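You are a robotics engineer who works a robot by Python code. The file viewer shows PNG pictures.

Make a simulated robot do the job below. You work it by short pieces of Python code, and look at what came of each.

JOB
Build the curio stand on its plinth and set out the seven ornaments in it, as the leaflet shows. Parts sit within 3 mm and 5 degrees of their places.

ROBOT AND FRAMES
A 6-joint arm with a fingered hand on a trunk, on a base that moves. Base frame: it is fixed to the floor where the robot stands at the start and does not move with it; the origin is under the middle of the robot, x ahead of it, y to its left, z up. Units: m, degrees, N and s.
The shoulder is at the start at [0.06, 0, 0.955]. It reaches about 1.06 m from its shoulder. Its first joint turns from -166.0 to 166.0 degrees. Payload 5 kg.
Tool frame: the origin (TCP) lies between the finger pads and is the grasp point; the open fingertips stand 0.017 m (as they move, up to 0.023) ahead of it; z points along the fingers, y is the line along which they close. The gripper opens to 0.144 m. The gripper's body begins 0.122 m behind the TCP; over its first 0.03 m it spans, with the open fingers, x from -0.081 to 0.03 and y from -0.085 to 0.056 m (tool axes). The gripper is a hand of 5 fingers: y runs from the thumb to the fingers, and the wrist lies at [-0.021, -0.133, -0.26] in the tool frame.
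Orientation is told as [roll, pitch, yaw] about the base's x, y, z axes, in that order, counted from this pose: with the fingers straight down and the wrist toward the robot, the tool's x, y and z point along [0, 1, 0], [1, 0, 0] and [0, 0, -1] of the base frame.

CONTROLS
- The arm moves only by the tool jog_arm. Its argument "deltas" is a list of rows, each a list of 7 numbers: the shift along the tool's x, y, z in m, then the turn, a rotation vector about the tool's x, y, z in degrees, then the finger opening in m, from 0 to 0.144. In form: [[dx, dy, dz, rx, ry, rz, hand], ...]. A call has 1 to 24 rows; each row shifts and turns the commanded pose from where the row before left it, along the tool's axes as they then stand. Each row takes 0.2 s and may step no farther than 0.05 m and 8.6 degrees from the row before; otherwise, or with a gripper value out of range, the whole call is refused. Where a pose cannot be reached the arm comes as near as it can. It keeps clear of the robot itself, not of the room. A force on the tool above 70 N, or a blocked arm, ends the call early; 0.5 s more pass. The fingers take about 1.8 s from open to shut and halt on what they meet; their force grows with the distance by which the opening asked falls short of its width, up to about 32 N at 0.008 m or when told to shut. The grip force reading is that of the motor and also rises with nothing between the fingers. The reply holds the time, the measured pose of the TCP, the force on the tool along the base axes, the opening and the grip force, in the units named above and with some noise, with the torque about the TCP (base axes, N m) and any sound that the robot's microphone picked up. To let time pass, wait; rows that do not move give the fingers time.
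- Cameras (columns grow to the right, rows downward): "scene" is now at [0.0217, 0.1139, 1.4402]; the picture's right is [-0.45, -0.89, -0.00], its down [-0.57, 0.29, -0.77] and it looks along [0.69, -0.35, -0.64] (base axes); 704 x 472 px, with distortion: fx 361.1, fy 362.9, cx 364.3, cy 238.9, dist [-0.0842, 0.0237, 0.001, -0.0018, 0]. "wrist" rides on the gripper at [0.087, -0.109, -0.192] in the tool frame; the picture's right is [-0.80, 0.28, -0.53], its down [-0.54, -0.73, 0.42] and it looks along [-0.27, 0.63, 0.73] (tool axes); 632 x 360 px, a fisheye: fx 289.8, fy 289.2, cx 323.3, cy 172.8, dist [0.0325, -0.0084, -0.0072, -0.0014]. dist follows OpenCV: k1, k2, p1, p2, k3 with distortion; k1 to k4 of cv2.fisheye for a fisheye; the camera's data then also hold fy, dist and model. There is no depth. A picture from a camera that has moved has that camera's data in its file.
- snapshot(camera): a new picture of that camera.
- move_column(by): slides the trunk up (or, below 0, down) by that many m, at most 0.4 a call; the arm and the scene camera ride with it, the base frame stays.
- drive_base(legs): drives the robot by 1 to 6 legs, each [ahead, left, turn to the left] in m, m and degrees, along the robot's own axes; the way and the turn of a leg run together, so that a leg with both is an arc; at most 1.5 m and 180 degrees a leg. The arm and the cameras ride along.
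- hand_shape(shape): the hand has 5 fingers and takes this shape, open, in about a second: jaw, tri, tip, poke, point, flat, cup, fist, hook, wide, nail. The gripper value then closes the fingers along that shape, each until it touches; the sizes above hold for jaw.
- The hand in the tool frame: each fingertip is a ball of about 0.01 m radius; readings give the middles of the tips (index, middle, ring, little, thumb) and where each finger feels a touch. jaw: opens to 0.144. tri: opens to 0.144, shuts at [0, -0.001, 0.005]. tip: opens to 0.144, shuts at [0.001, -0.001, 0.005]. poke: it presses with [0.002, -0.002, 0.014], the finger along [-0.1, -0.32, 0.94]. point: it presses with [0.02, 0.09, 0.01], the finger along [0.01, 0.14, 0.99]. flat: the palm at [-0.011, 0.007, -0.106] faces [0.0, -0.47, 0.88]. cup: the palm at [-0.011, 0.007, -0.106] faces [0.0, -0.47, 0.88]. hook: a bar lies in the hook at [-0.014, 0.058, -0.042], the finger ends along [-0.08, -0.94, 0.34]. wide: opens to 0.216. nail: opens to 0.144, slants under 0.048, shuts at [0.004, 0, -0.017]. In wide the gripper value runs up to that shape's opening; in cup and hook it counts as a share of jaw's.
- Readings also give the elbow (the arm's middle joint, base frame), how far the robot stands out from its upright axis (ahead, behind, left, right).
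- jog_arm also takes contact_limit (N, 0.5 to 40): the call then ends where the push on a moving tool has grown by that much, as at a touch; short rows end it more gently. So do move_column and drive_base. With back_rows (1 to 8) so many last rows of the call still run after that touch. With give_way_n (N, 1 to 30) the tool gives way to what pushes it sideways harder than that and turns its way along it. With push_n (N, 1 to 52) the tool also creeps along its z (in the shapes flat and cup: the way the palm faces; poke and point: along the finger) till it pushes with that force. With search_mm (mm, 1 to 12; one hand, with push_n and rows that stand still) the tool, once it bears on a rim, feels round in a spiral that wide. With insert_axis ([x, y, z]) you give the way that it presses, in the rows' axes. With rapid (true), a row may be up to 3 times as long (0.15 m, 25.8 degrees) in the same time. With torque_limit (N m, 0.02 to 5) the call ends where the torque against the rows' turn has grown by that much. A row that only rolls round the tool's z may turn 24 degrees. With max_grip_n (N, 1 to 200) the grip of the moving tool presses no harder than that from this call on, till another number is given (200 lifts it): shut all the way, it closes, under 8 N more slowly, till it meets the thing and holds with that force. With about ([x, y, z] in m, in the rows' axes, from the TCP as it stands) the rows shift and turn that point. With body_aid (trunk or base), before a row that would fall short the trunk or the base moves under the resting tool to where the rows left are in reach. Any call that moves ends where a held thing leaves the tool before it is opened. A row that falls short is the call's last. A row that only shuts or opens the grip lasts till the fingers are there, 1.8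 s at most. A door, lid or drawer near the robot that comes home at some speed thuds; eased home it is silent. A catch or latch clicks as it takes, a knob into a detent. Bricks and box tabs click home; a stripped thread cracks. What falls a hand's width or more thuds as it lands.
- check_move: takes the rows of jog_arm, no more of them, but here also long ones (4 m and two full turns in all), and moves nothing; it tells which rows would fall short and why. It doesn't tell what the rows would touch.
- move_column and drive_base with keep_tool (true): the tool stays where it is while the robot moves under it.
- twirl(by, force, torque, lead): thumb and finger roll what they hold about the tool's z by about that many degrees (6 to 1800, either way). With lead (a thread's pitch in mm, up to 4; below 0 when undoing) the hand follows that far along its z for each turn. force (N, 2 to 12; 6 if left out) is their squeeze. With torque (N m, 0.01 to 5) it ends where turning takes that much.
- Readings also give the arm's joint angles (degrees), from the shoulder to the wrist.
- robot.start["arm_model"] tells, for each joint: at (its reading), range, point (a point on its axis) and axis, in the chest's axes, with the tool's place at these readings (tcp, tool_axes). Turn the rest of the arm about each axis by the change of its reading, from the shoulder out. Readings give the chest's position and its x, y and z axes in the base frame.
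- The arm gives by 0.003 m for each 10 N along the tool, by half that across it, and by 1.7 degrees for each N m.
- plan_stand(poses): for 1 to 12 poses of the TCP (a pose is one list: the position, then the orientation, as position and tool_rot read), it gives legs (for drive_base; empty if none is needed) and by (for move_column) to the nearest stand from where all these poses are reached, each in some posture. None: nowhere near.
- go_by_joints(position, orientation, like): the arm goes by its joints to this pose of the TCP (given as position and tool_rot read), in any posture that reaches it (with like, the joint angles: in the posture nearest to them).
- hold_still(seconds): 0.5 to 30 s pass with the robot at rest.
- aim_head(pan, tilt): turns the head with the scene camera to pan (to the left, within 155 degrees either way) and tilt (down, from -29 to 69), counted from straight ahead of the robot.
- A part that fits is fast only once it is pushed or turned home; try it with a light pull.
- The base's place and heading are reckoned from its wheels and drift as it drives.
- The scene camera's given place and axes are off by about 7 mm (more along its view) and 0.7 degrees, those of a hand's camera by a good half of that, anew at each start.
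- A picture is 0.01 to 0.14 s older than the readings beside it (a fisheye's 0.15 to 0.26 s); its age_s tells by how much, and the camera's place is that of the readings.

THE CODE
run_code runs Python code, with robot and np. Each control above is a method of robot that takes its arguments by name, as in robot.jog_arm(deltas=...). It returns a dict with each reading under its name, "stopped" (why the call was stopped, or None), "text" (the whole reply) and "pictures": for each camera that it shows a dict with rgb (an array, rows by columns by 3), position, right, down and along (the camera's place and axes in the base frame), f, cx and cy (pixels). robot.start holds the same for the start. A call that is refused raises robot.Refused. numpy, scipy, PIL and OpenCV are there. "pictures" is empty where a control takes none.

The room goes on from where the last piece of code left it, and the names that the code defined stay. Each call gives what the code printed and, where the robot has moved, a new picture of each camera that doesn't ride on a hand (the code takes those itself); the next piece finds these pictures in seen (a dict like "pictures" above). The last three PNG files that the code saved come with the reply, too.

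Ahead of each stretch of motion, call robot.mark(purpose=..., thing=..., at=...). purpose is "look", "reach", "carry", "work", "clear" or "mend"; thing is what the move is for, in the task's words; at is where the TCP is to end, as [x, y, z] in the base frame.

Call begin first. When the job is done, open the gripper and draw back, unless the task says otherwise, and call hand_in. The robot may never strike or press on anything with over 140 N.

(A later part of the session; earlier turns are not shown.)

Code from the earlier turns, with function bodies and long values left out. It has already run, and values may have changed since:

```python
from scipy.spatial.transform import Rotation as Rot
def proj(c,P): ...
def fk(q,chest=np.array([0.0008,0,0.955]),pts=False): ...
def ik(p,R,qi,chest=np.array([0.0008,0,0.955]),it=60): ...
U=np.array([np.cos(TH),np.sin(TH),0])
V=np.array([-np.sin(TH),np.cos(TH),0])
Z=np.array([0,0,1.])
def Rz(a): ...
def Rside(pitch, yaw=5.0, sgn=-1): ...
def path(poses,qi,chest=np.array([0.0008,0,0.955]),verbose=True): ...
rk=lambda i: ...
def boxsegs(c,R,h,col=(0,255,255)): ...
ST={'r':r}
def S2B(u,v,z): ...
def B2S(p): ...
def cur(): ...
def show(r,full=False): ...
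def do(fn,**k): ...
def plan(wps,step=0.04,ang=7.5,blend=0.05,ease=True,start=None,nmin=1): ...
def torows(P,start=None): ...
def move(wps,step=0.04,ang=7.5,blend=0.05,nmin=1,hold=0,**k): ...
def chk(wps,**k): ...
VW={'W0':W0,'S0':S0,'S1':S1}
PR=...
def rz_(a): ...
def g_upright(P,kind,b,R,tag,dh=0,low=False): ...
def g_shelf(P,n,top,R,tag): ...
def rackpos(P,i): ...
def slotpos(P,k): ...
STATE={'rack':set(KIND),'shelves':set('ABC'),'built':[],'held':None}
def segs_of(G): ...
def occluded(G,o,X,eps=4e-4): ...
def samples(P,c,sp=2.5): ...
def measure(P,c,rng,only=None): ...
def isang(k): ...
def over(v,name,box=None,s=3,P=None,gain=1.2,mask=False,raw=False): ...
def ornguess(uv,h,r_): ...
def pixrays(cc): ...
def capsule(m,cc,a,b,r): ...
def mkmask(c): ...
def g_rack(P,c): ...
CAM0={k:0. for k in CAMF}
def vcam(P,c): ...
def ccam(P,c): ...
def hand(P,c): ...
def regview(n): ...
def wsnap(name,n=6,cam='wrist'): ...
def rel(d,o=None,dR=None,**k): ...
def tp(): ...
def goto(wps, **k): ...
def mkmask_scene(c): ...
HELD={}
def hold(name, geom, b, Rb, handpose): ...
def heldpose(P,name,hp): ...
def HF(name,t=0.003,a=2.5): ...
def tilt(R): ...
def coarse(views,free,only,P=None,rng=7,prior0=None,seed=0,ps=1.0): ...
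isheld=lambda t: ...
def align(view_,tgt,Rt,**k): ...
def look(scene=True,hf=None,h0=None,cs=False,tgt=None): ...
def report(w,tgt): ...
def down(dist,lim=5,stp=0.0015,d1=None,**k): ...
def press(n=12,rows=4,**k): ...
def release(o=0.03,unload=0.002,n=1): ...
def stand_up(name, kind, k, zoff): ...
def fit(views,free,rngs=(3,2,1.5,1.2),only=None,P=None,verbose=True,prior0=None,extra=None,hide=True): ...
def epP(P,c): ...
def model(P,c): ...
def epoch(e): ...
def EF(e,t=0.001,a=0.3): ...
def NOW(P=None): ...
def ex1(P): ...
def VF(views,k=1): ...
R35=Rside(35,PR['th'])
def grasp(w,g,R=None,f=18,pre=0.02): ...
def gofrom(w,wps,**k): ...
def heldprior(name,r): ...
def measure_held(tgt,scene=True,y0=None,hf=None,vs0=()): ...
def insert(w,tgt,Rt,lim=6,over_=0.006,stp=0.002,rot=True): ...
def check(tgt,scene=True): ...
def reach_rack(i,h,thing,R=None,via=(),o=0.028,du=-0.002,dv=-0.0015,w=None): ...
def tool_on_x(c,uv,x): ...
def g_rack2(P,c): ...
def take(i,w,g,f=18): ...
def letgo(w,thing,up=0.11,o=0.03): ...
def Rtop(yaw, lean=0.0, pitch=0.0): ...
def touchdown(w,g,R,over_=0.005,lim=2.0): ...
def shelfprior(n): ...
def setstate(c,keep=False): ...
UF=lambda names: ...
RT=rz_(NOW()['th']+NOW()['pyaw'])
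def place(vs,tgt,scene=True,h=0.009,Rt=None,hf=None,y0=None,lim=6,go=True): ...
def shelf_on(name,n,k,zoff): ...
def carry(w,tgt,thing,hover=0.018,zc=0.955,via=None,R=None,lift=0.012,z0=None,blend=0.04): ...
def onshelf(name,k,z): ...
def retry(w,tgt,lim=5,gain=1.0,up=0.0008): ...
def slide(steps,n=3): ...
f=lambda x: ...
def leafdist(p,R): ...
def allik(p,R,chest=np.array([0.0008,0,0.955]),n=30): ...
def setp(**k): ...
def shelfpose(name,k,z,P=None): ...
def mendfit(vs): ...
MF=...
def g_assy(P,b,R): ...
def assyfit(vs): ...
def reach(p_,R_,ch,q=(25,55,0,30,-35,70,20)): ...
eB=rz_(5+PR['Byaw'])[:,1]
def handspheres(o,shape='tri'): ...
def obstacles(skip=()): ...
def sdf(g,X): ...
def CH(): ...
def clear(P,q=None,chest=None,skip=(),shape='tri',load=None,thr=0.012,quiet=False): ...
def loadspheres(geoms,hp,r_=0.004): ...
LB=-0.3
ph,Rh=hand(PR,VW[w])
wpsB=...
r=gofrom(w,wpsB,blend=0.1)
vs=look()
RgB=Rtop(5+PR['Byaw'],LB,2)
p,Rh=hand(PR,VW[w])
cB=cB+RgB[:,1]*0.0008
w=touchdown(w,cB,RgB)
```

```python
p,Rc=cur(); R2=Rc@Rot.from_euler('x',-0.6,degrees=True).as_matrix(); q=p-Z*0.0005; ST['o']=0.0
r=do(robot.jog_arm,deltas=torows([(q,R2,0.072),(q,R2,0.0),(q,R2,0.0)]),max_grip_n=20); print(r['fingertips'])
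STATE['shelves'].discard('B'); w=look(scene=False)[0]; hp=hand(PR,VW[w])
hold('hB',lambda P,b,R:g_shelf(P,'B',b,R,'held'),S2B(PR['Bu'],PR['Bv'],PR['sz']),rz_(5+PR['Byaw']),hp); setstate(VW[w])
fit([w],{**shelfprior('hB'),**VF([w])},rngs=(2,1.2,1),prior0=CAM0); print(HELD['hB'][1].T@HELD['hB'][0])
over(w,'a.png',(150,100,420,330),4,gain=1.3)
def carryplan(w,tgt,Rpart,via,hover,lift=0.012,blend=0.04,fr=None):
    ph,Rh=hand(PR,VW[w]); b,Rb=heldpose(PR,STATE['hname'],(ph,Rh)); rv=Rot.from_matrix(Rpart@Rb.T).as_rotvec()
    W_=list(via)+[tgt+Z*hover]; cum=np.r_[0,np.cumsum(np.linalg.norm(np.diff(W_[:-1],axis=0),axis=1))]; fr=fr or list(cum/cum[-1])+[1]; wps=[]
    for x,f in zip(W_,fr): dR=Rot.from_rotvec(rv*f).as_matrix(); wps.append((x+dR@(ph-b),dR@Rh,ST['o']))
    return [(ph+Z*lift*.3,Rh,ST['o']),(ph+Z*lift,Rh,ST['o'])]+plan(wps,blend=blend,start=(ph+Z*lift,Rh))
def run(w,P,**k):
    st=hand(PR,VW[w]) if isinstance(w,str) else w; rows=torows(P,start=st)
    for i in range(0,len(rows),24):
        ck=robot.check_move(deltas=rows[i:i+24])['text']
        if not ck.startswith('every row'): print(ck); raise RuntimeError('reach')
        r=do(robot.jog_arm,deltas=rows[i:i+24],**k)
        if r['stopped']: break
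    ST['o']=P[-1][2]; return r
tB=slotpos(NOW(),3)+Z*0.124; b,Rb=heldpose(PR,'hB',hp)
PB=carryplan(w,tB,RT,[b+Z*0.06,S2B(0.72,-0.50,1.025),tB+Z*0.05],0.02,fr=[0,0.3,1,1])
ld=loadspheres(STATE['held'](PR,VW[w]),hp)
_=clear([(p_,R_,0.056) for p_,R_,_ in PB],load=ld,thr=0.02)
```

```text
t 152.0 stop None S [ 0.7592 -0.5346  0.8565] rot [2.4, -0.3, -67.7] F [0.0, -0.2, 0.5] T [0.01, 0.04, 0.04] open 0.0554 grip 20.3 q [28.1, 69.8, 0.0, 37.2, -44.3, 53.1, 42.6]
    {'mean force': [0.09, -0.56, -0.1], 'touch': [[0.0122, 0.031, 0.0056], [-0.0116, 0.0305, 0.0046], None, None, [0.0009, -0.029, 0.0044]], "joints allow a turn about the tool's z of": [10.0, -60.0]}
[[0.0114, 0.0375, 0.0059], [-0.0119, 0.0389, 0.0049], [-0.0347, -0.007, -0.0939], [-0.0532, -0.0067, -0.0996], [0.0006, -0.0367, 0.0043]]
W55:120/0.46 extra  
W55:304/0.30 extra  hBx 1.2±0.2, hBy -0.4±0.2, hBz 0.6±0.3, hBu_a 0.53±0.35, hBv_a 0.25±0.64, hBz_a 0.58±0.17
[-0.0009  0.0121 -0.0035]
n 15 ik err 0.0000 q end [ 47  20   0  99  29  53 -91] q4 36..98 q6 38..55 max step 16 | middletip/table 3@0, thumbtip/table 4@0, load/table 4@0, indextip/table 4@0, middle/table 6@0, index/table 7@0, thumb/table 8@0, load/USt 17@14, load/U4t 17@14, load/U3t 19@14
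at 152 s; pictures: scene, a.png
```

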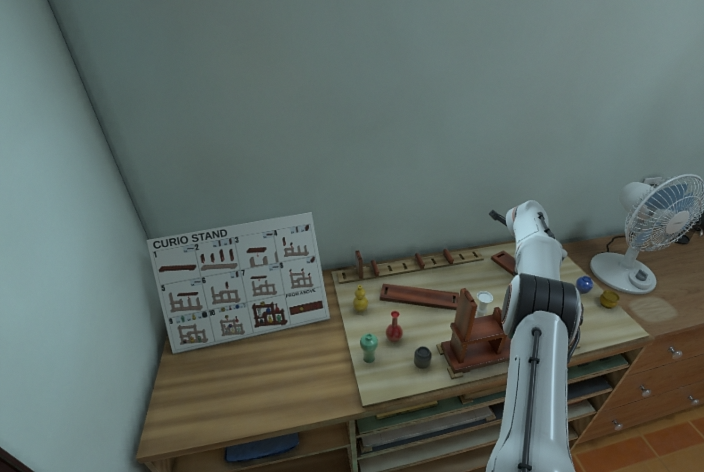

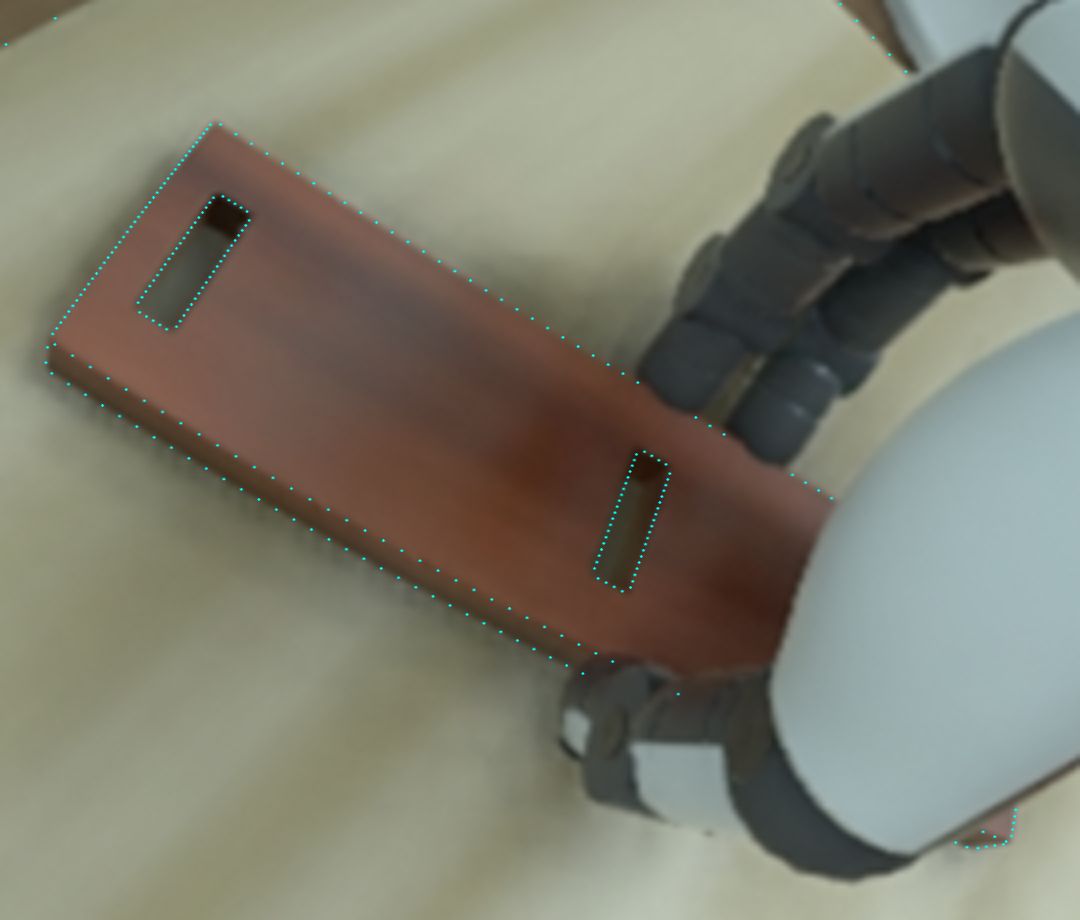

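```python
robot.mark(purpose='carry',thing='middle shelf',at=list(PB[-1][0]-Z*0.02))
r=run(w,PB); print(r['fingertips'])
for k in shelfprior('hB'): PR[k]=0.
vs=measure_held(tB,y0=0.,hf=shelfprior('hB'))
over(vs[0],'a.png',(130,90,480,360),4,gain=1.3); q=proj(ccam(PR,VW[vs[1]]),tB)[0]; over(vs[1],'b.png',(q[0]-70,q[1]-40,q[0]+60,q[1]+60),5,raw=True)
```

```text
t 155.5 stop None S [ 0.5317 -0.3997  1.0127] rot [1.6, -0.7, 4.6] F [-0.1, -0.1, -1.2] T [-0.03, 0.01, -0.02] open 0.0552 grip 20.2 q [46.5, 20.1, 0.0, 98.5, 29.4, 53.1, -91.4]
    {'touch': [[0.0122, 0.0311, 0.0063], [-0.0118, 0.0312, 0.0042], None, None, [0.0015, -0.0285, 0.0035]], "joints allow a turn about the tool's z of": [30.0, -70.0]}
[[0.0114, 0.0375, 0.0059], [-0.0113, 0.0381, 0.0054], [-0.0347, -0.007, -0.0939], [-0.0532, -0.0067, -0.0996], [0.0006, -0.0367, 0.0043]]
W56:761/0.27 extra  
coarse n 334 score 345.0 (was 287.2) hBx 0.9, hBy 0.6, hBz -1.4, hBu_a -0.48, hBv_a -1.47, hBz_a -0.36
coarse n 332 score 347.3 (was 335.0) hBx 0.8, hBy 0.6, hBz -1.0, hBu_a -0.44, hBv_a -1.51, hBz_a -0.32
W56:927/0.31 S56:722/0.25 extra  hBx 1.4±0.2, hBy 0.8±0.1, hBz -0.6±0.3, hBu_a -0.78±0.20, hBv_a -0.93±0.49, hBz_a -0.33±0.12
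y0 0.0
part - target mm [ 1.   1.6 23.8] tilt [-1.76 -1.55 -0.9 ]
at 155 s; pictures: scene, a.png, b.png
```

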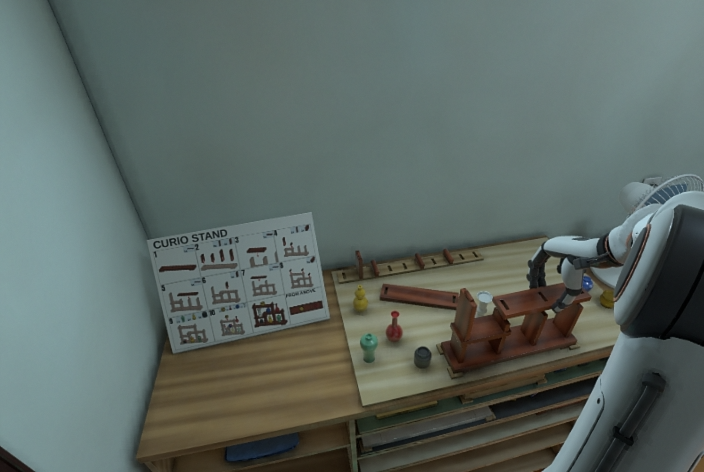

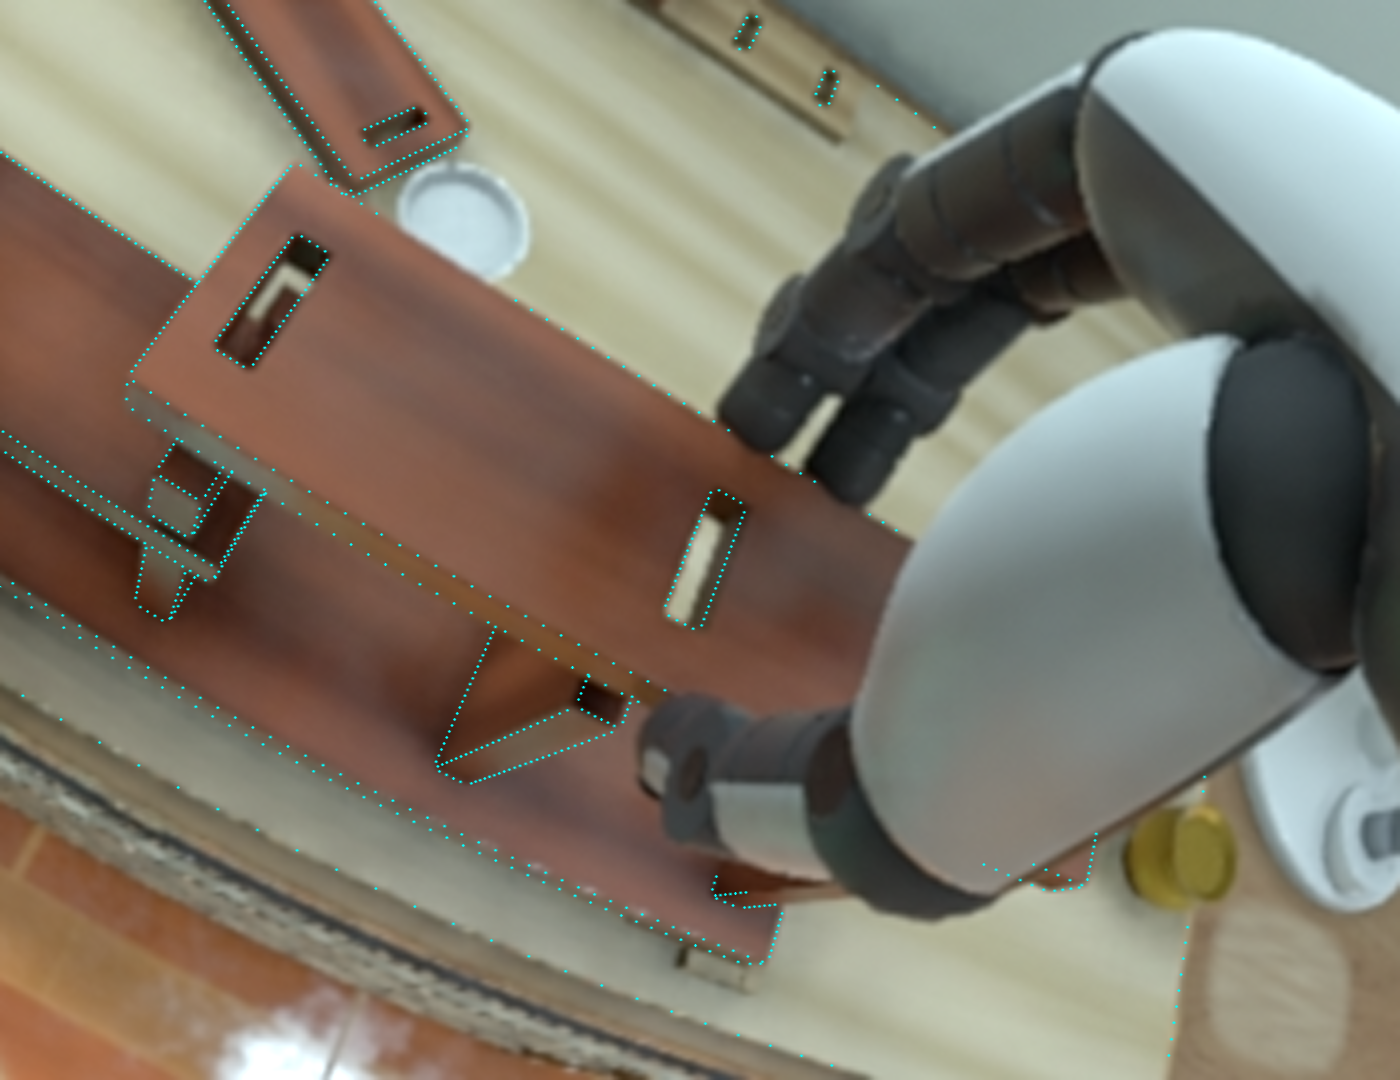

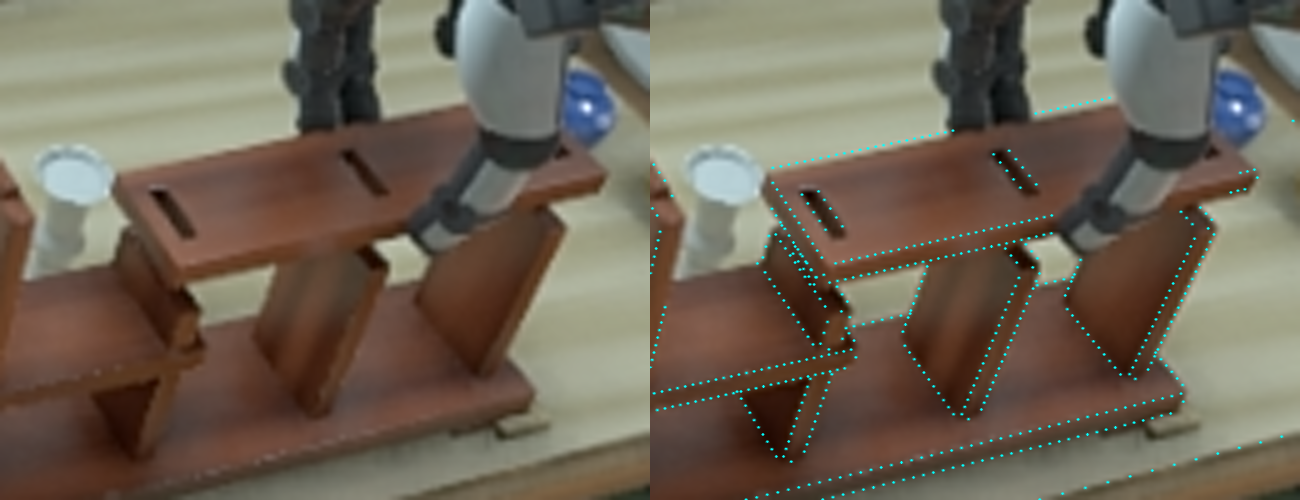

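```python
def SF(views): return {n+'_%d'%i:(0.001 if i<3 else 0.0007) for n in views for i in range(6)}
def tenon(nm,k,z0,h):
    bu,Ru=shelfpose(nm,k,z0); return bu+Ru[:,2]*(h+0.006)
TEN={'B':[('US',2,0.084,0.026,0.1),('U3',3,0.,0.11,0.),('U4',4,0.,0.11,-0.1)]}
def shelffit(views,n,key,ups):
    hf=shelfprior(n); uf={u+k:s for u in ups for k,s in (('x',.0004),('y',.0004),('u_a',.3),('z_a',.8))}
    fit(views,{**hf,**uf,**VF([v for v in views if v[0]=='W']),**SF([v for v in views if v[0]=='S'])},rngs=(1.5,1.2,1,1),prior0={**CAM0,**{k:0. for k in {**hf,**uf}}})
    w=[v for v in views if v[0]=='W'][-1]; b,Rb=heldpose(PR,n,hand(PR,VW[w])); D=[]
    for nm,k,z0,h,s in TEN[key]: D.append(B2S(b+Rb[:,1]*s-Rb[:,2]*0.014-tenon(nm,k,z0,h))*1e3); print(nm,'slot - tenon',np.round(D[-1],1))
    print('tilt',tilt(Rb)); return np.array(D)
for k in PR:
    if k[:2] in ('U3','U4'): PR[k]=0.
D=shelffit(vs,'hB','B',['US','U3','U4','SC']); vsA=vs
tB2=np.mean([tenon(*t[:4]) for t in TEN['B']],0)+Z*0.008; print(B2S(tB2-tB)*1e3)
r=align(vs[0],tB2+Z*0.0095,RT,step=0.007)
vs=look(); D=shelffit(vsA+vs,'hB','B',['US','U3','U4','SC'])
over(vs[0],'a.png',(130,110,400,330),5,gain=1.3); over(vs[1],'b.png',(q[0]-70,q[1]-40,q[0]+60,q[1]+60),5,raw=True)
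```

```text
W56:929/0.30 S56:723/0.24 extra  hBx 1.3±0.2, hBy 0.7±0.1, hBz -0.7±0.3, hBu_a -0.61±0.21, hBv_a -0.85±0.49, hBz_a -0.27±0.12, USx -0.6±0.2, USy 0.2±0.3, USu_a -0.04±0.28, USz_a -0.31±0.55, U3x 0.2±0.2, U3y -0.1±0.3, U3u_a 0.06±0.19, U3z_a -0.06±0.56, U4x -0.1±0.3, U4y 0.1±0.3, U4u_a 0.03±0.26, U4z_a 0.24±0.66, SCx -0.4±0.1, SCy -0.0±0.2, SCu_a 0.02±0.28, SCz_a -0.02±0.22
US slot - tenon [ 3.4  0.9 14.9]
U3 slot - tenon [ 1.1  1.4 17.6]
U4 slot - tenon [-0.2  1.2 20.4]
tilt [-1.57 -1.48 -0.86]
[-0.1452  0.0121 -0.    ]
t 156.6 stop None S [ 0.5301 -0.3996  0.9963] rot [3.0, 0.7, 4.9] F [0.4, 0.0, -2.2] T [0.02, 0.01, -0.01] open 0.054 grip 19.4 q [46.7, 22.4, 0.0, 97.2, 28.3, 54.2, -91.4]
    {'touch': [[0.0133, 0.0313, 0.0058], [-0.0117, 0.0311, 0.0054], None, None, [0.0013, -0.0291, 0.0039]], "joints allow a turn about the tool's z of": [30.0, -70.0]}
    err mm [-0.8  1.7 -1.9] deg [-0.17 -0.09 -0.55]
W57:726/0.24 extra  
W56:919/0.31 S56:721/0.23 W57:907/0.25 S57:697/0.22 extra  hBx 1.3±0.1, hBy 0.6±0.1, hBz -0.2±0.2, hBu_a -0.94±0.13, hBv_a -0.38±0.35, hBz_a 0.08±0.08, USx -0.6±0.1, USy 0.3±0.2, USu_a -0.03±0.27, USz_a -0.27±0.49, U3x 0.1±0.2, U3y -0.2±0.3, U3u_a 0.04±0.17, U3z_a -0.02±0.49, U4x -0.1±0.2, U4y 0.1±0.3, U4u_a -0.01±0.24, U4z_a 0.27±0.61, SCx -0.5±0.1, SCy -0.0±0.2, SCu_a 0.05±0.26, SCz_a 0.01±0.17
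US slot - tenon [0.3 0.3 0.4]
U3 slot - tenon [-0.4  0.8  0.9]
U4 slot - tenon [-0.1  0.4  1.4]
tilt [-0.28  0.52  0.04]
at 157 s; pictures: scene, a.png, b.png
```

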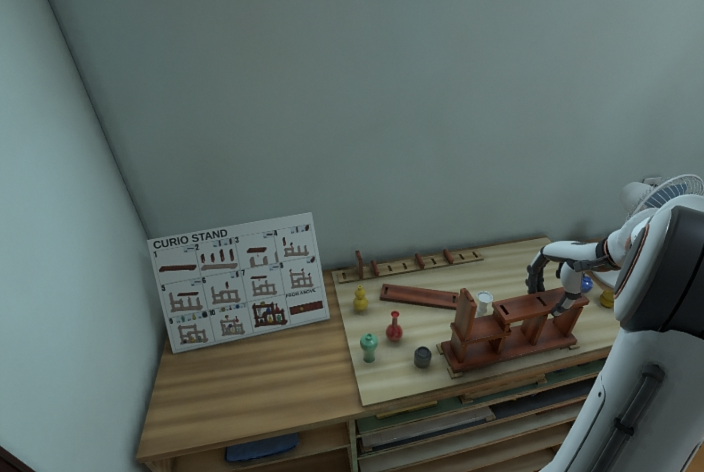

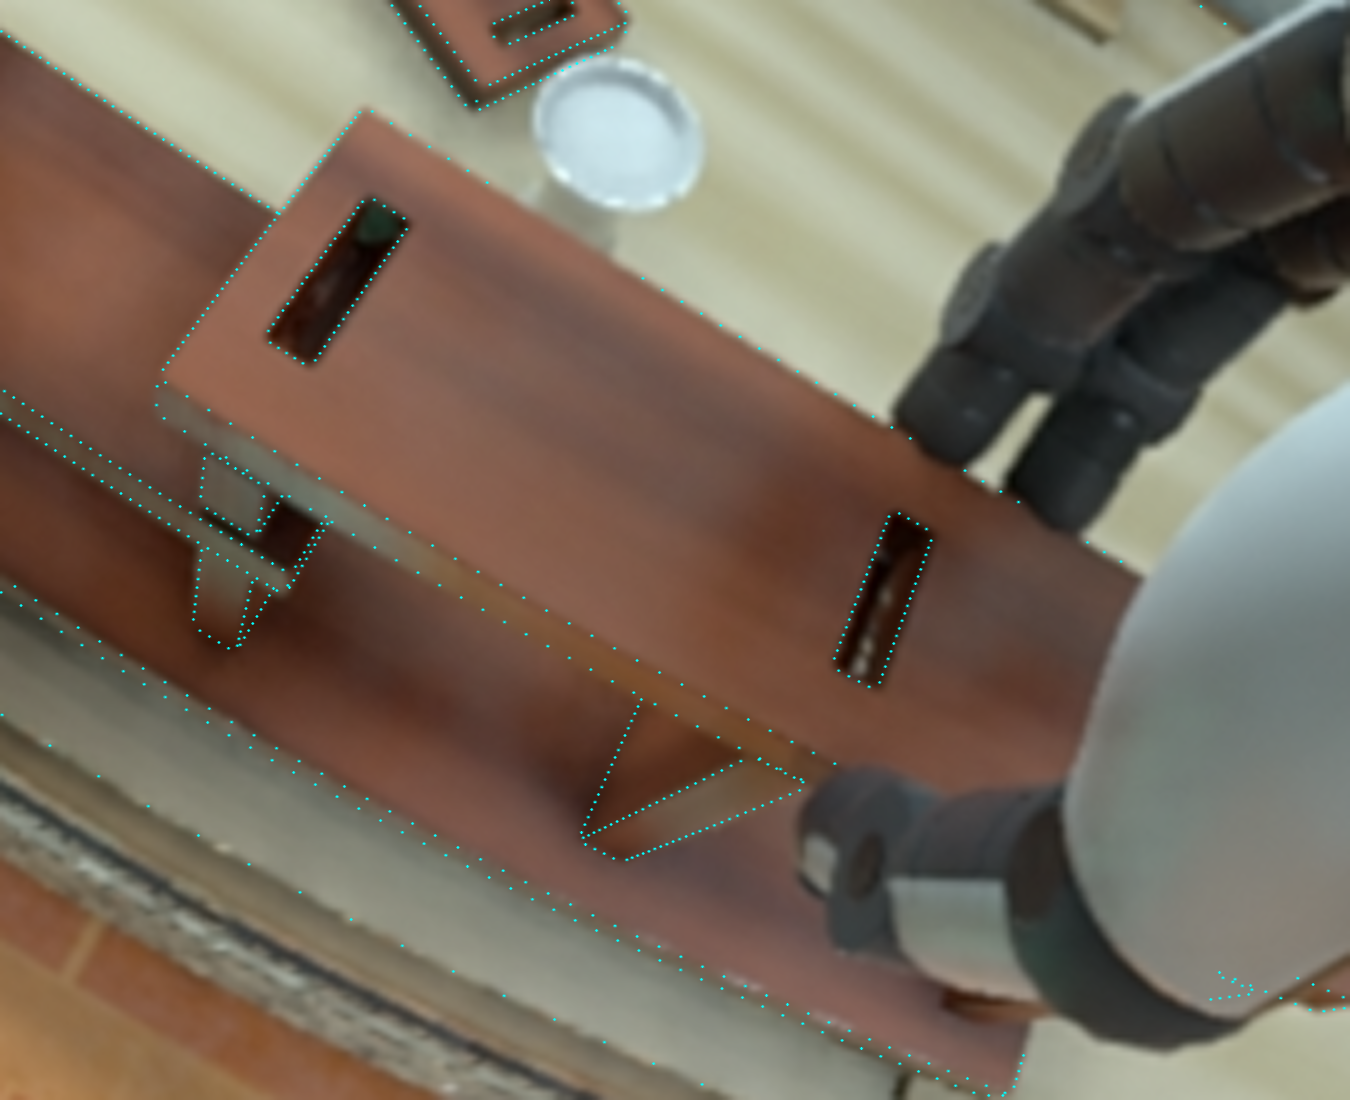

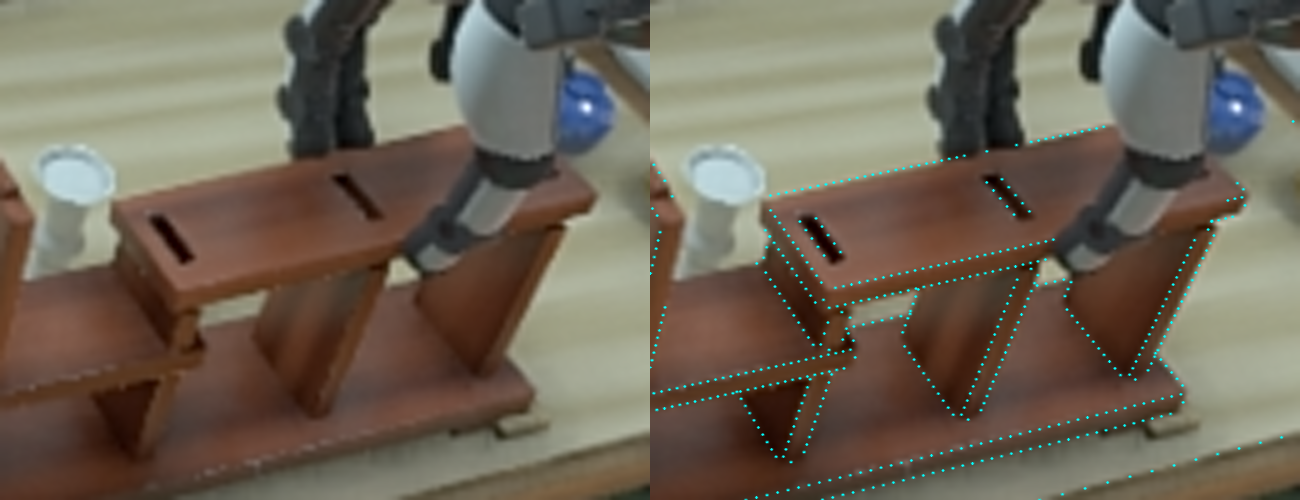

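```python
import inspect
robot.mark(purpose='carry',thing='middle shelf',at=[float(x) for x in cur()[0]-Z*0.007])
r=down(0.012,lim=5,stp=0.002,d1=(0.0001,-0.0005,0))
vs=look(scene=True); D=shelffit(vs,'hB','B',['US','U3','U4','SC'])
over(vs[0],'a.png',(130,100,560,360),2,raw=True,gain=1.3)
q=proj(ccam(PR,VW[vs[1]]),tB)[0]; over(vs[1],'b.png',(q[0]-110,q[1]-75,q[0]+110,q[1]+75),4,raw=True)
```

```text
t 157.9 stop stopped in row 4: the force on the tool changed by as much as was asked; the commanded pose now lies on the row's line, as far along as the tool got S [ 0.5293 -0.401   0.9966] rot [3.0, 0.6, 4.9] F [-0.6, 0.6, -2.1] T [-0.01, 0.0, -0.03] open 0.0542 grip 20.1 q [46.7, 22.4, 0.0, 97.3, 28.5, 54.1, -91.5]
    {'touch': [[0.0126, 0.0304, 0.0051], [-0.0113, 0.0309, 0.0055], None, None, [0.0007, -0.0289, 0.0038]], "joints allow a turn about the tool's z of": [30.0, -70.0], 'stopped in row 4': "the force on the tool changed by as much as was asked; the commanded pose now lies on the row's line, as far along as the tool got"}
    moved [-0.8 -1.3  0.3]
W58:717/0.27 extra  
W58:901/0.29 S58:694/0.19 extra  hBx 1.3±0.2, hBy 0.6±0.1, hBz -0.1±0.2, hBu_a -1.19±0.16, hBv_a 0.27±0.39, hBz_a 0.34±0.11, USx -0.5±0.3, USy -0.1±0.3, USu_a 0.00±0.30, USz_a 0.02±0.59, U3x -0.3±0.3, U3y -0.2±0.3, U3u_a 0.07±0.25, U3z_a 0.25±0.59, U4x 0.1±0.3, U4y 0.0±0.4, U4u_a 0.01±0.28, U4z_a 0.13±0.70, SCx -0.4±0.1, SCy -0.0±0.2, SCu_a 0.00±0.28, SCz_a -0.03±0.22
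US slot - tenon [-0.7 -0.2 -1.7]
U3 slot - tenon [-0.5  0.1 -0.7]
U4 slot - tenon [-0.4 -0.3  0.4]
tilt [-0.59  1.14  0.26]
at 158 s; pictures: scene, a.png, b.png
```

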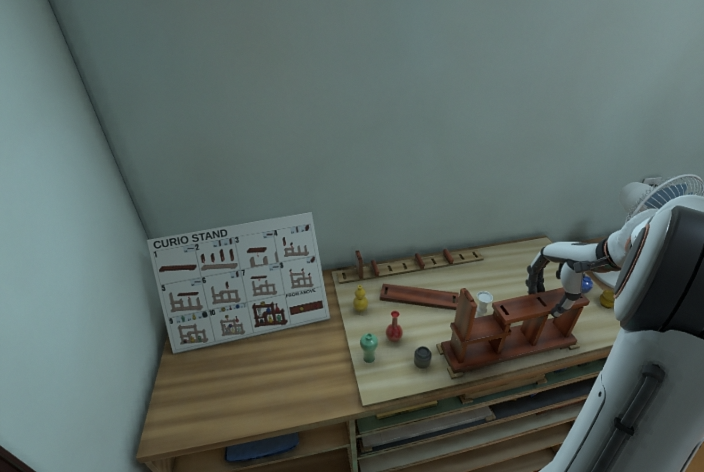

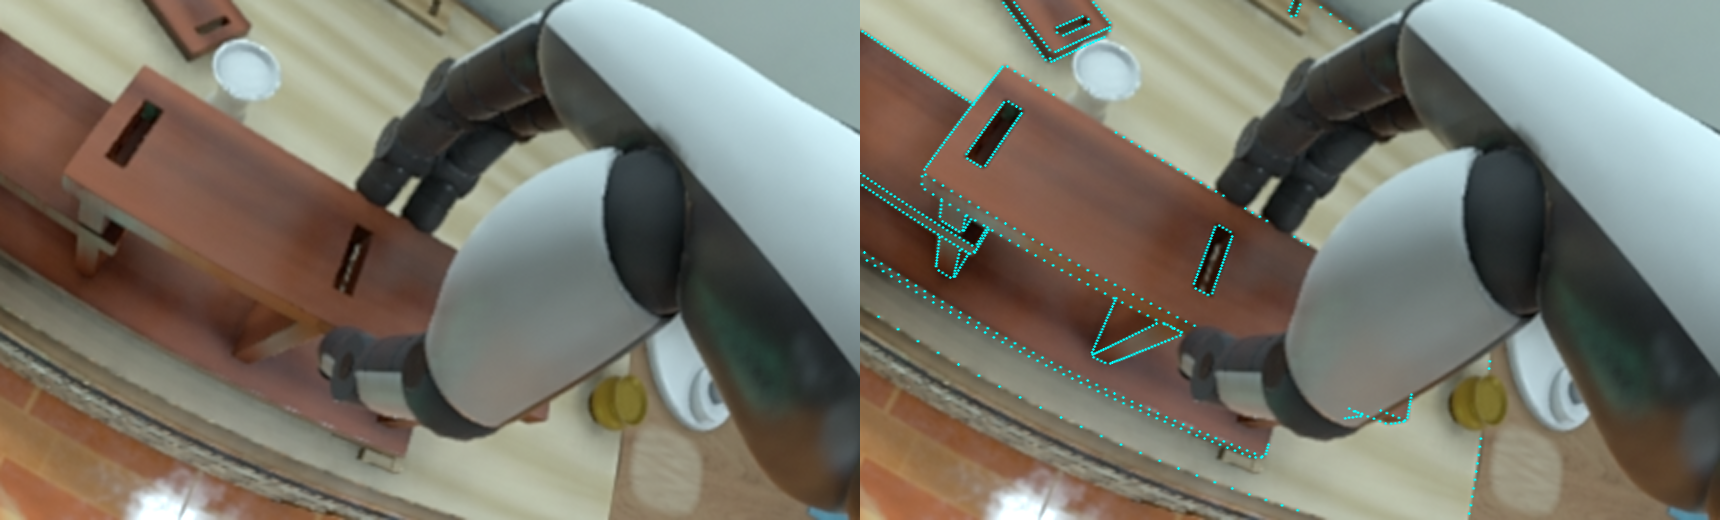

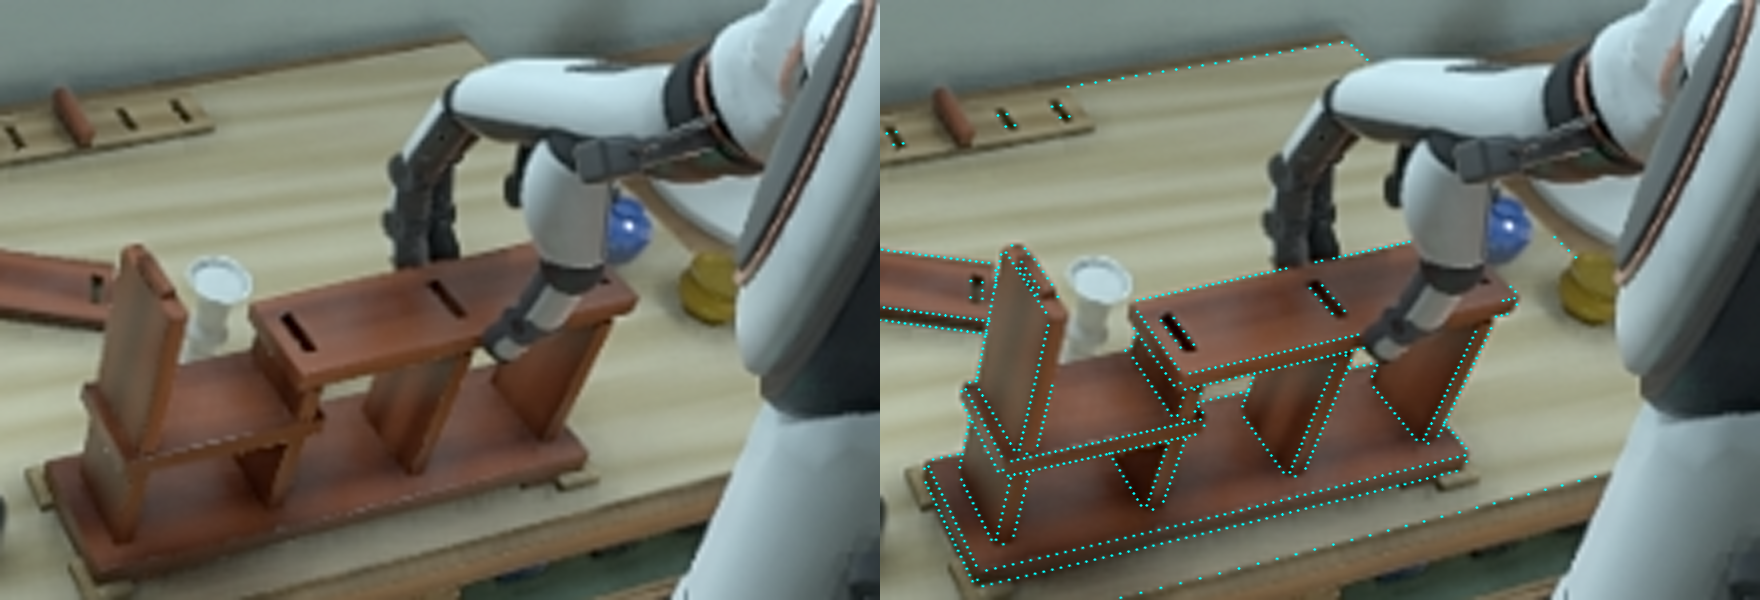

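```python
robot.mark(purpose='work',thing='middle shelf',at=[float(x) for x in cur()[0]-Z*0.006])
r=slide([(0.4,0.2),(0.4,0.1),(0.3,0),(0,0),(0,0)],n=4)
vs=look(scene=True); D=shelffit(vs,'hB','B',['US','U3','U4','SC'])
over(vs[0],'a.png',(130,100,560,360),2,raw=True,gain=1.3)
q=proj(ccam(PR,VW[vs[1]]),tB)[0]; over(vs[1],'b.png',(q[0]-110,q[1]-75,q[0]+110,q[1]+75),4,raw=True)
```

```text
t 159.4 stop None S [ 0.5317 -0.4004  0.9906] rot [3.2, 0.8, 5.5] F [-0.2, 0.1, 3.2] T [0.01, -0.12, 0.03] open 0.0547 grip 19.9 q [46.7, 23.2, 0.0, 97.0, 28.6, 54.3, -92.3]
    {'mean force': [0.03, 0.37, 1.72], 'touch': [[0.0118, 0.031, 0.0056], [-0.0119, 0.0312, 0.0046], None, None, [0.0017, -0.0288, 0.0038]], "joints allow a turn about the tool's z of": [30.0, -70.0]}
    moved [ 2.5  0.6 -6. ]
W59:727/0.29 extra  
W59:907/0.32 S59:682/0.21 extra  hBx 1.1±0.2, hBy 0.7±0.1, hBz -0.0±0.2, hBu_a -0.78±0.16, hBv_a -0.22±0.40, hBz_a -0.15±0.11, USx -0.3±0.2, USy -0.1±0.3, USu_a -0.02±0.30, USz_a 0.31±0.59, U3x -0.1±0.3, U3y -0.1±0.3, U3u_a -0.02±0.25, U3z_a 0.06±0.58, U4x -0.0±0.3, U4y -0.0±0.4, U4u_a 0.04±0.28, U4z_a 0.14±0.70, SCx -0.3±0.1, SCy -0.0±0.2, SCu_a -0.01±0.28, SCz_a 0.03±0.23
US slot - tenon [ 0.7  0.2 -6. ]
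U3 slot - tenon [ 0.3  0.2 -5.7]
U4 slot - tenon [ 0.   0.2 -5.5]
tilt [-0.14  0.51 -0.1 ]
at 159 s; pictures: scene, a.png, b.png
```

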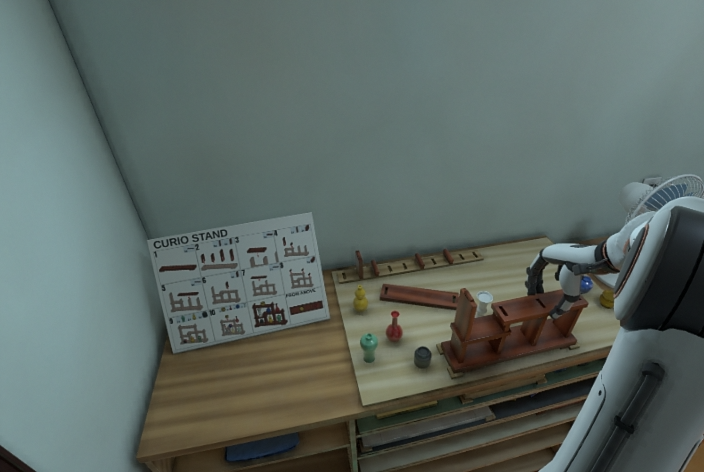

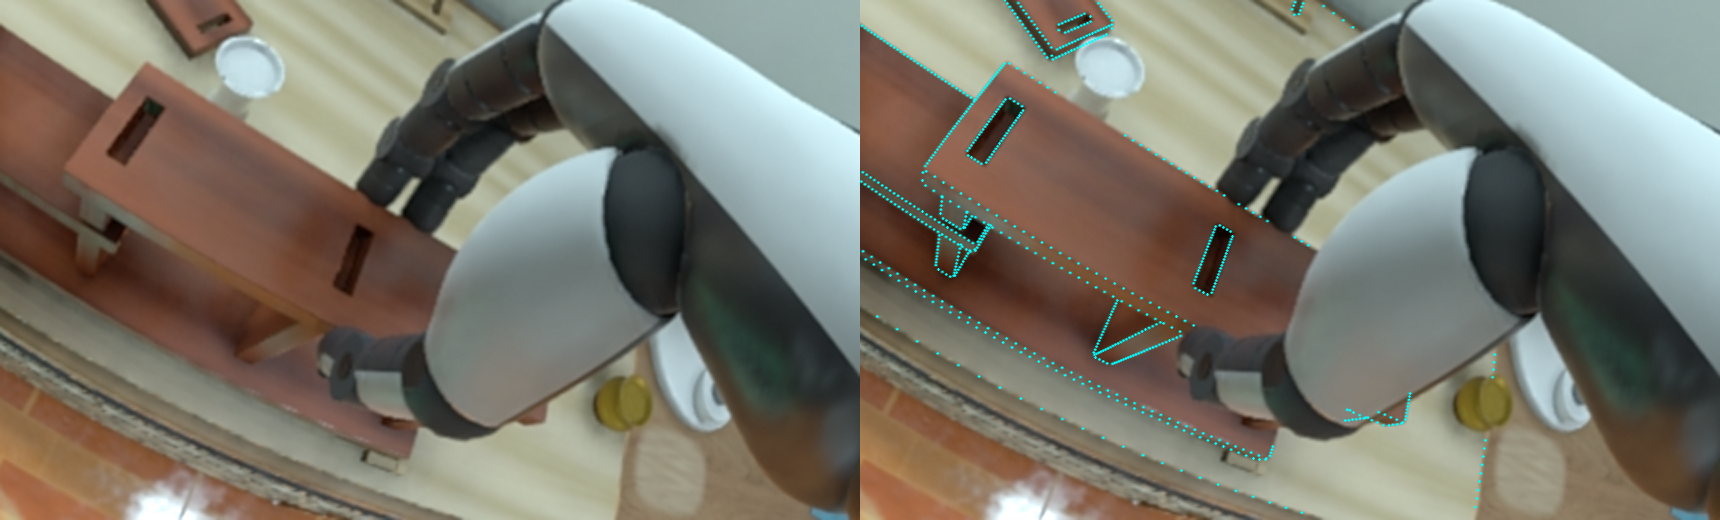

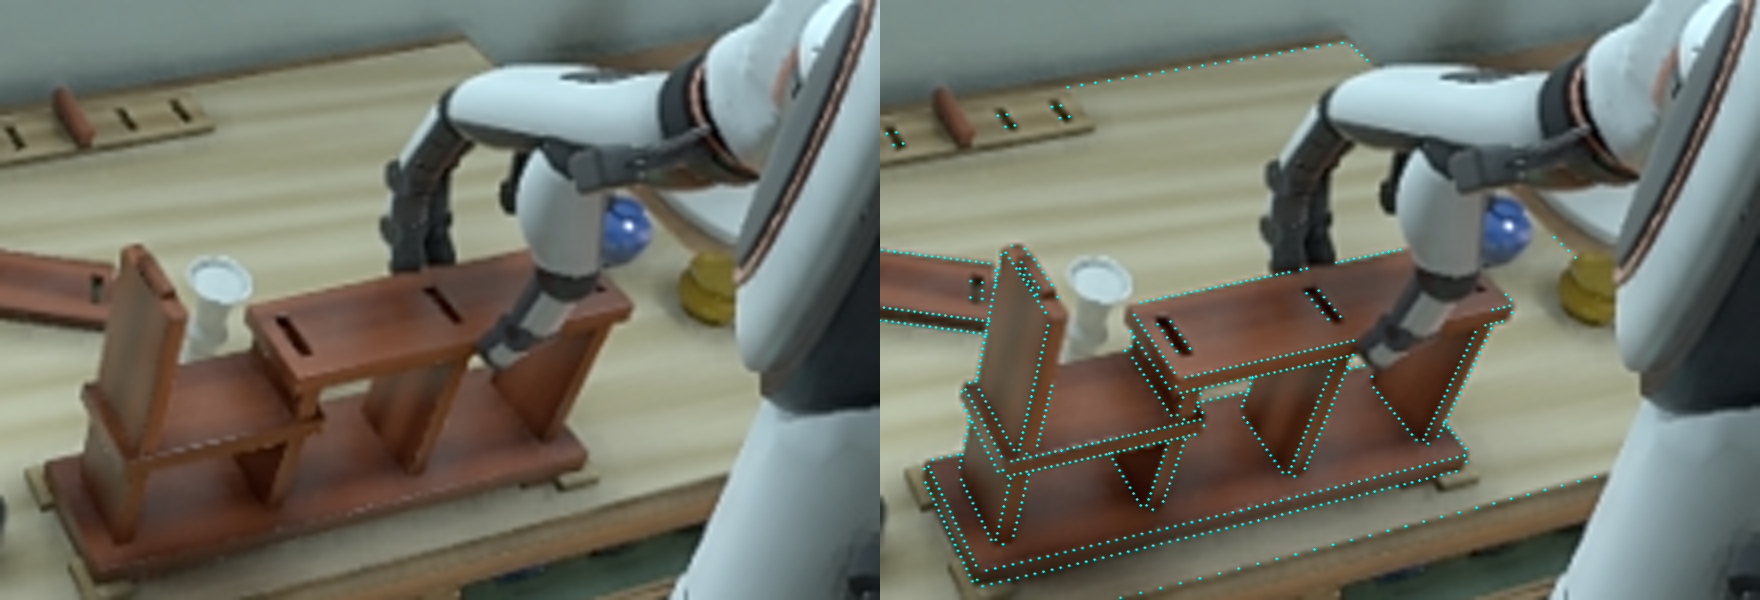

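```python
w=vs[0]; ph,Rh=hand(PR,VW[w])
heldB=STATE['held']
shelf_on('SB','B',3,lambda P:0.124)
print(np.round(B2S(ph),4), CH(), np.round(R35,2))
g2=rackpos(PR,2)+U*-0.002+V*-0.0015+Z*0.048
o_=ST['o']; ST['o']=0.076
wps=[(ph+Z*0.06,Rh,0.076),(S2B(0.66,-0.30,1.10),Rot.from_rotvec(Rot.from_matrix(R35@Rh.T).as_rotvec()*0.45).as_matrix()@Rh,0.05),(g2-U*0.045+Z*0.09,R35,0.028),(g2,R35,0.028)]
P=plan(wps,blend=0.05,start=(ph,Rh)); ST['o']=o_
clear(P,skip=())
print(len(P))
```

```text
[ 0.5332 -0.4001  0.9919] [ 0.0007 -0.0008  1.1151] [[ 0.82  0.09  0.57]
 [ 0.07 -1.    0.05]
 [ 0.57  0.   -0.82]]
n 19 ik err 0.0000 q end [-15  55   0  68 -77  58 136] q4 67..107 q6 17..58 max step 33 | thumbtip/r2 8@18, thumb/r2 8@18, indextip/r2 11@17, index/r2 11@17, middletip/r2 11@17, middle/r2 11@17, thumbtip/r2t 12@17, thumb/r2t 12@17
19
at 159 s; pictures: none, as the robot has not moved
```

```python
def slerp(Ra,Rb,f): return Rot.from_rotvec(Rot.from_matrix(Rb@Ra.T).as_rotvec()*f).as_matrix()@Ra
for f,mid in ((0.25,(0.66,-0.30,1.10)),(0.6,(0.66,-0.30,1.10)),(0.45,(0.72,-0.33,1.07)),(0.7,(0.72,-0.30,1.06)),(0.3,(0.72,-0.30,1.06))):
    ST['o']=0.076
    wps=[(ph+Z*0.05,Rh,0.076),(S2B(*mid),slerp(Rh,R35,f),0.05),(g2-U*0.045+Z*0.09,R35,0.028),(g2,R35,0.028)]
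    P=plan(wps,blend=0.05,start=(ph,Rh)); ST['o']=o_
    print(f,mid); clear(P,skip=('r2','r2t'),thr=0.02)
```

```text
0.25 (0.66, -0.3, 1.1)
n 18 ik err 0.0000 q end [-15  55   0  68 -77  58 136] q4 67..104 q6 17..58 max step 36 | middletip/r3 15@17, cam/leaflet 16@17, middletip/SB 17@0, middle/SB 17@0, little/gourd 17@17, indextip/SB 18@0, index/SB 18@0, thumbtip/SB 19@0, thumb/SB 19@0, middle/r3 19@17
0.6 (0.66, -0.3, 1.1)
n 21 ik err 0.0000 q end [-15  55   0  68 -77  58 136] q4 67..108 q6 17..58 max step 37 | middletip/r3 15@20, cam/leaflet 16@20, middletip/SB 16@0, middle/SB 16@0, indextip/SB 17@0, index/SB 17@0, little/gourd 17@20, thumbtip/SB 18@0, thumb/SB 18@0, middle/r3 19@20
0.45 (0.72, -0.33, 1.07)
n 19 ik err 0.0000 q end [-15  55   0  68 -77  58 136] q4 67..99 q6 16..58 max step 33 | middletip/r3 15@18, cam/leaflet 16@18, middletip/SB 16@0, middle/SB 16@0, indextip/SB 17@0, index/SB 17@0, little/gourd 17@18, thumbtip/SB 18@0, thumb/SB 18@0, middle/r3 19@18
0.7 (0.72, -0.3, 1.06)
n 21 ik err 0.0000 q end [-15  55   0  68 -77  58 136] q4 67..104 q6 14..58 max step 39 | middletip/r3 15@20, cam/leaflet 16@20, middletip/SB 16@0, middle/SB 16@0, indextip/SB 17@0, index/SB 17@0, little/gourd 17@20, thumbtip/SB 18@0, thumb/SB 18@0, middle/r3 19@20
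0.3 (0.72, -0.3, 1.06)
n 19 ik err 0.0000 q end [-15  55   0  68 -77  58 136] q4 67..99 q6 16..58 max step 37 | middletip/r3 15@18, middletip/SB 16@0, middle/SB 16@0, cam/leaflet 16@18, indextip/SB 17@0, index/SB 17@0, little/gourd 17@18, thumbtip/SB 18@0, thumb/SB 18@0, middle/r3 19@18
at 159 s; pictures: none, as the robot has not moved
```

```python
STATE['held']=None
robot.mark(purpose='clear',thing='middle shelf',at=[float(x) for x in ph+Z*0.05])
release(0.076,unload=0)
robot.mark(purpose='reach',thing='medium upright',at=[float(x) for x in g2])
wps=[(ph+Z*0.055,Rh,0.076),(S2B(0.67,-0.31,1.095),slerp(Rh,R35,0.45),0.05),(g2-U*0.04+Z*0.085,R35,0.028),(g2,R35,0.028)]
P=plan(wps,blend=0.05,start=(ph,Rh))
r=run((ph,Rh),P)
vs=look(scene=True); w=vs[0]; p,Rh=hand(PR,VW[w]); print('hand - aim',np.round(B2S(p-g2)*1e3,1),np.round(B2S(np.degrees(Rot.from_matrix(Rh@R35.T).as_rotvec())),2),'touch',r.get('touch'))
over(w,'a.png',(220,150,400,360),4,raw=True,gain=1.6)
q=proj(ccam(PR,VW[vs[1]]),tB)[0]; over(vs[1],'b.png',(q[0]-110,q[1]-75,q[0]+110,q[1]+75),4,raw=True)
```

```text
t 161.9 stop None S [ 0.5318 -0.4     0.9906] rot [3.2, 0.8, 5.6] F [0.4, 0.0, 0.3] T [0.01, 0.03, 0.0] open 0.0766 grip 0.0 q [46.7, 23.2, 0.0, 97.0, 28.5, 54.4, -92.2]
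    {'mean force': [0.01, -0.1, 0.0], "joints allow a turn about the tool's z of": [30.0, -70.0]}
t 167.3 stop None S [ 0.8927 -0.0226  0.893 ] rot [34.6, 0.2, -84.9] F [-0.2, 0.4, 0.0] T [-0.02, 0.04, -0.01] open 0.0292 grip 0.1 q [-14.7, 54.3, 0.0, 69.0, -76.9, 57.4, 135.7]
    {"joints allow a turn about the tool's z of": [50.0, -60.0]}
W60:707/0.26 extra  
hand - aim [-2.2  1.6 -4.8] [ 0.19  0.75 -0.06] touch None
at 167 s; pictures: scene, a.png, b.png
```

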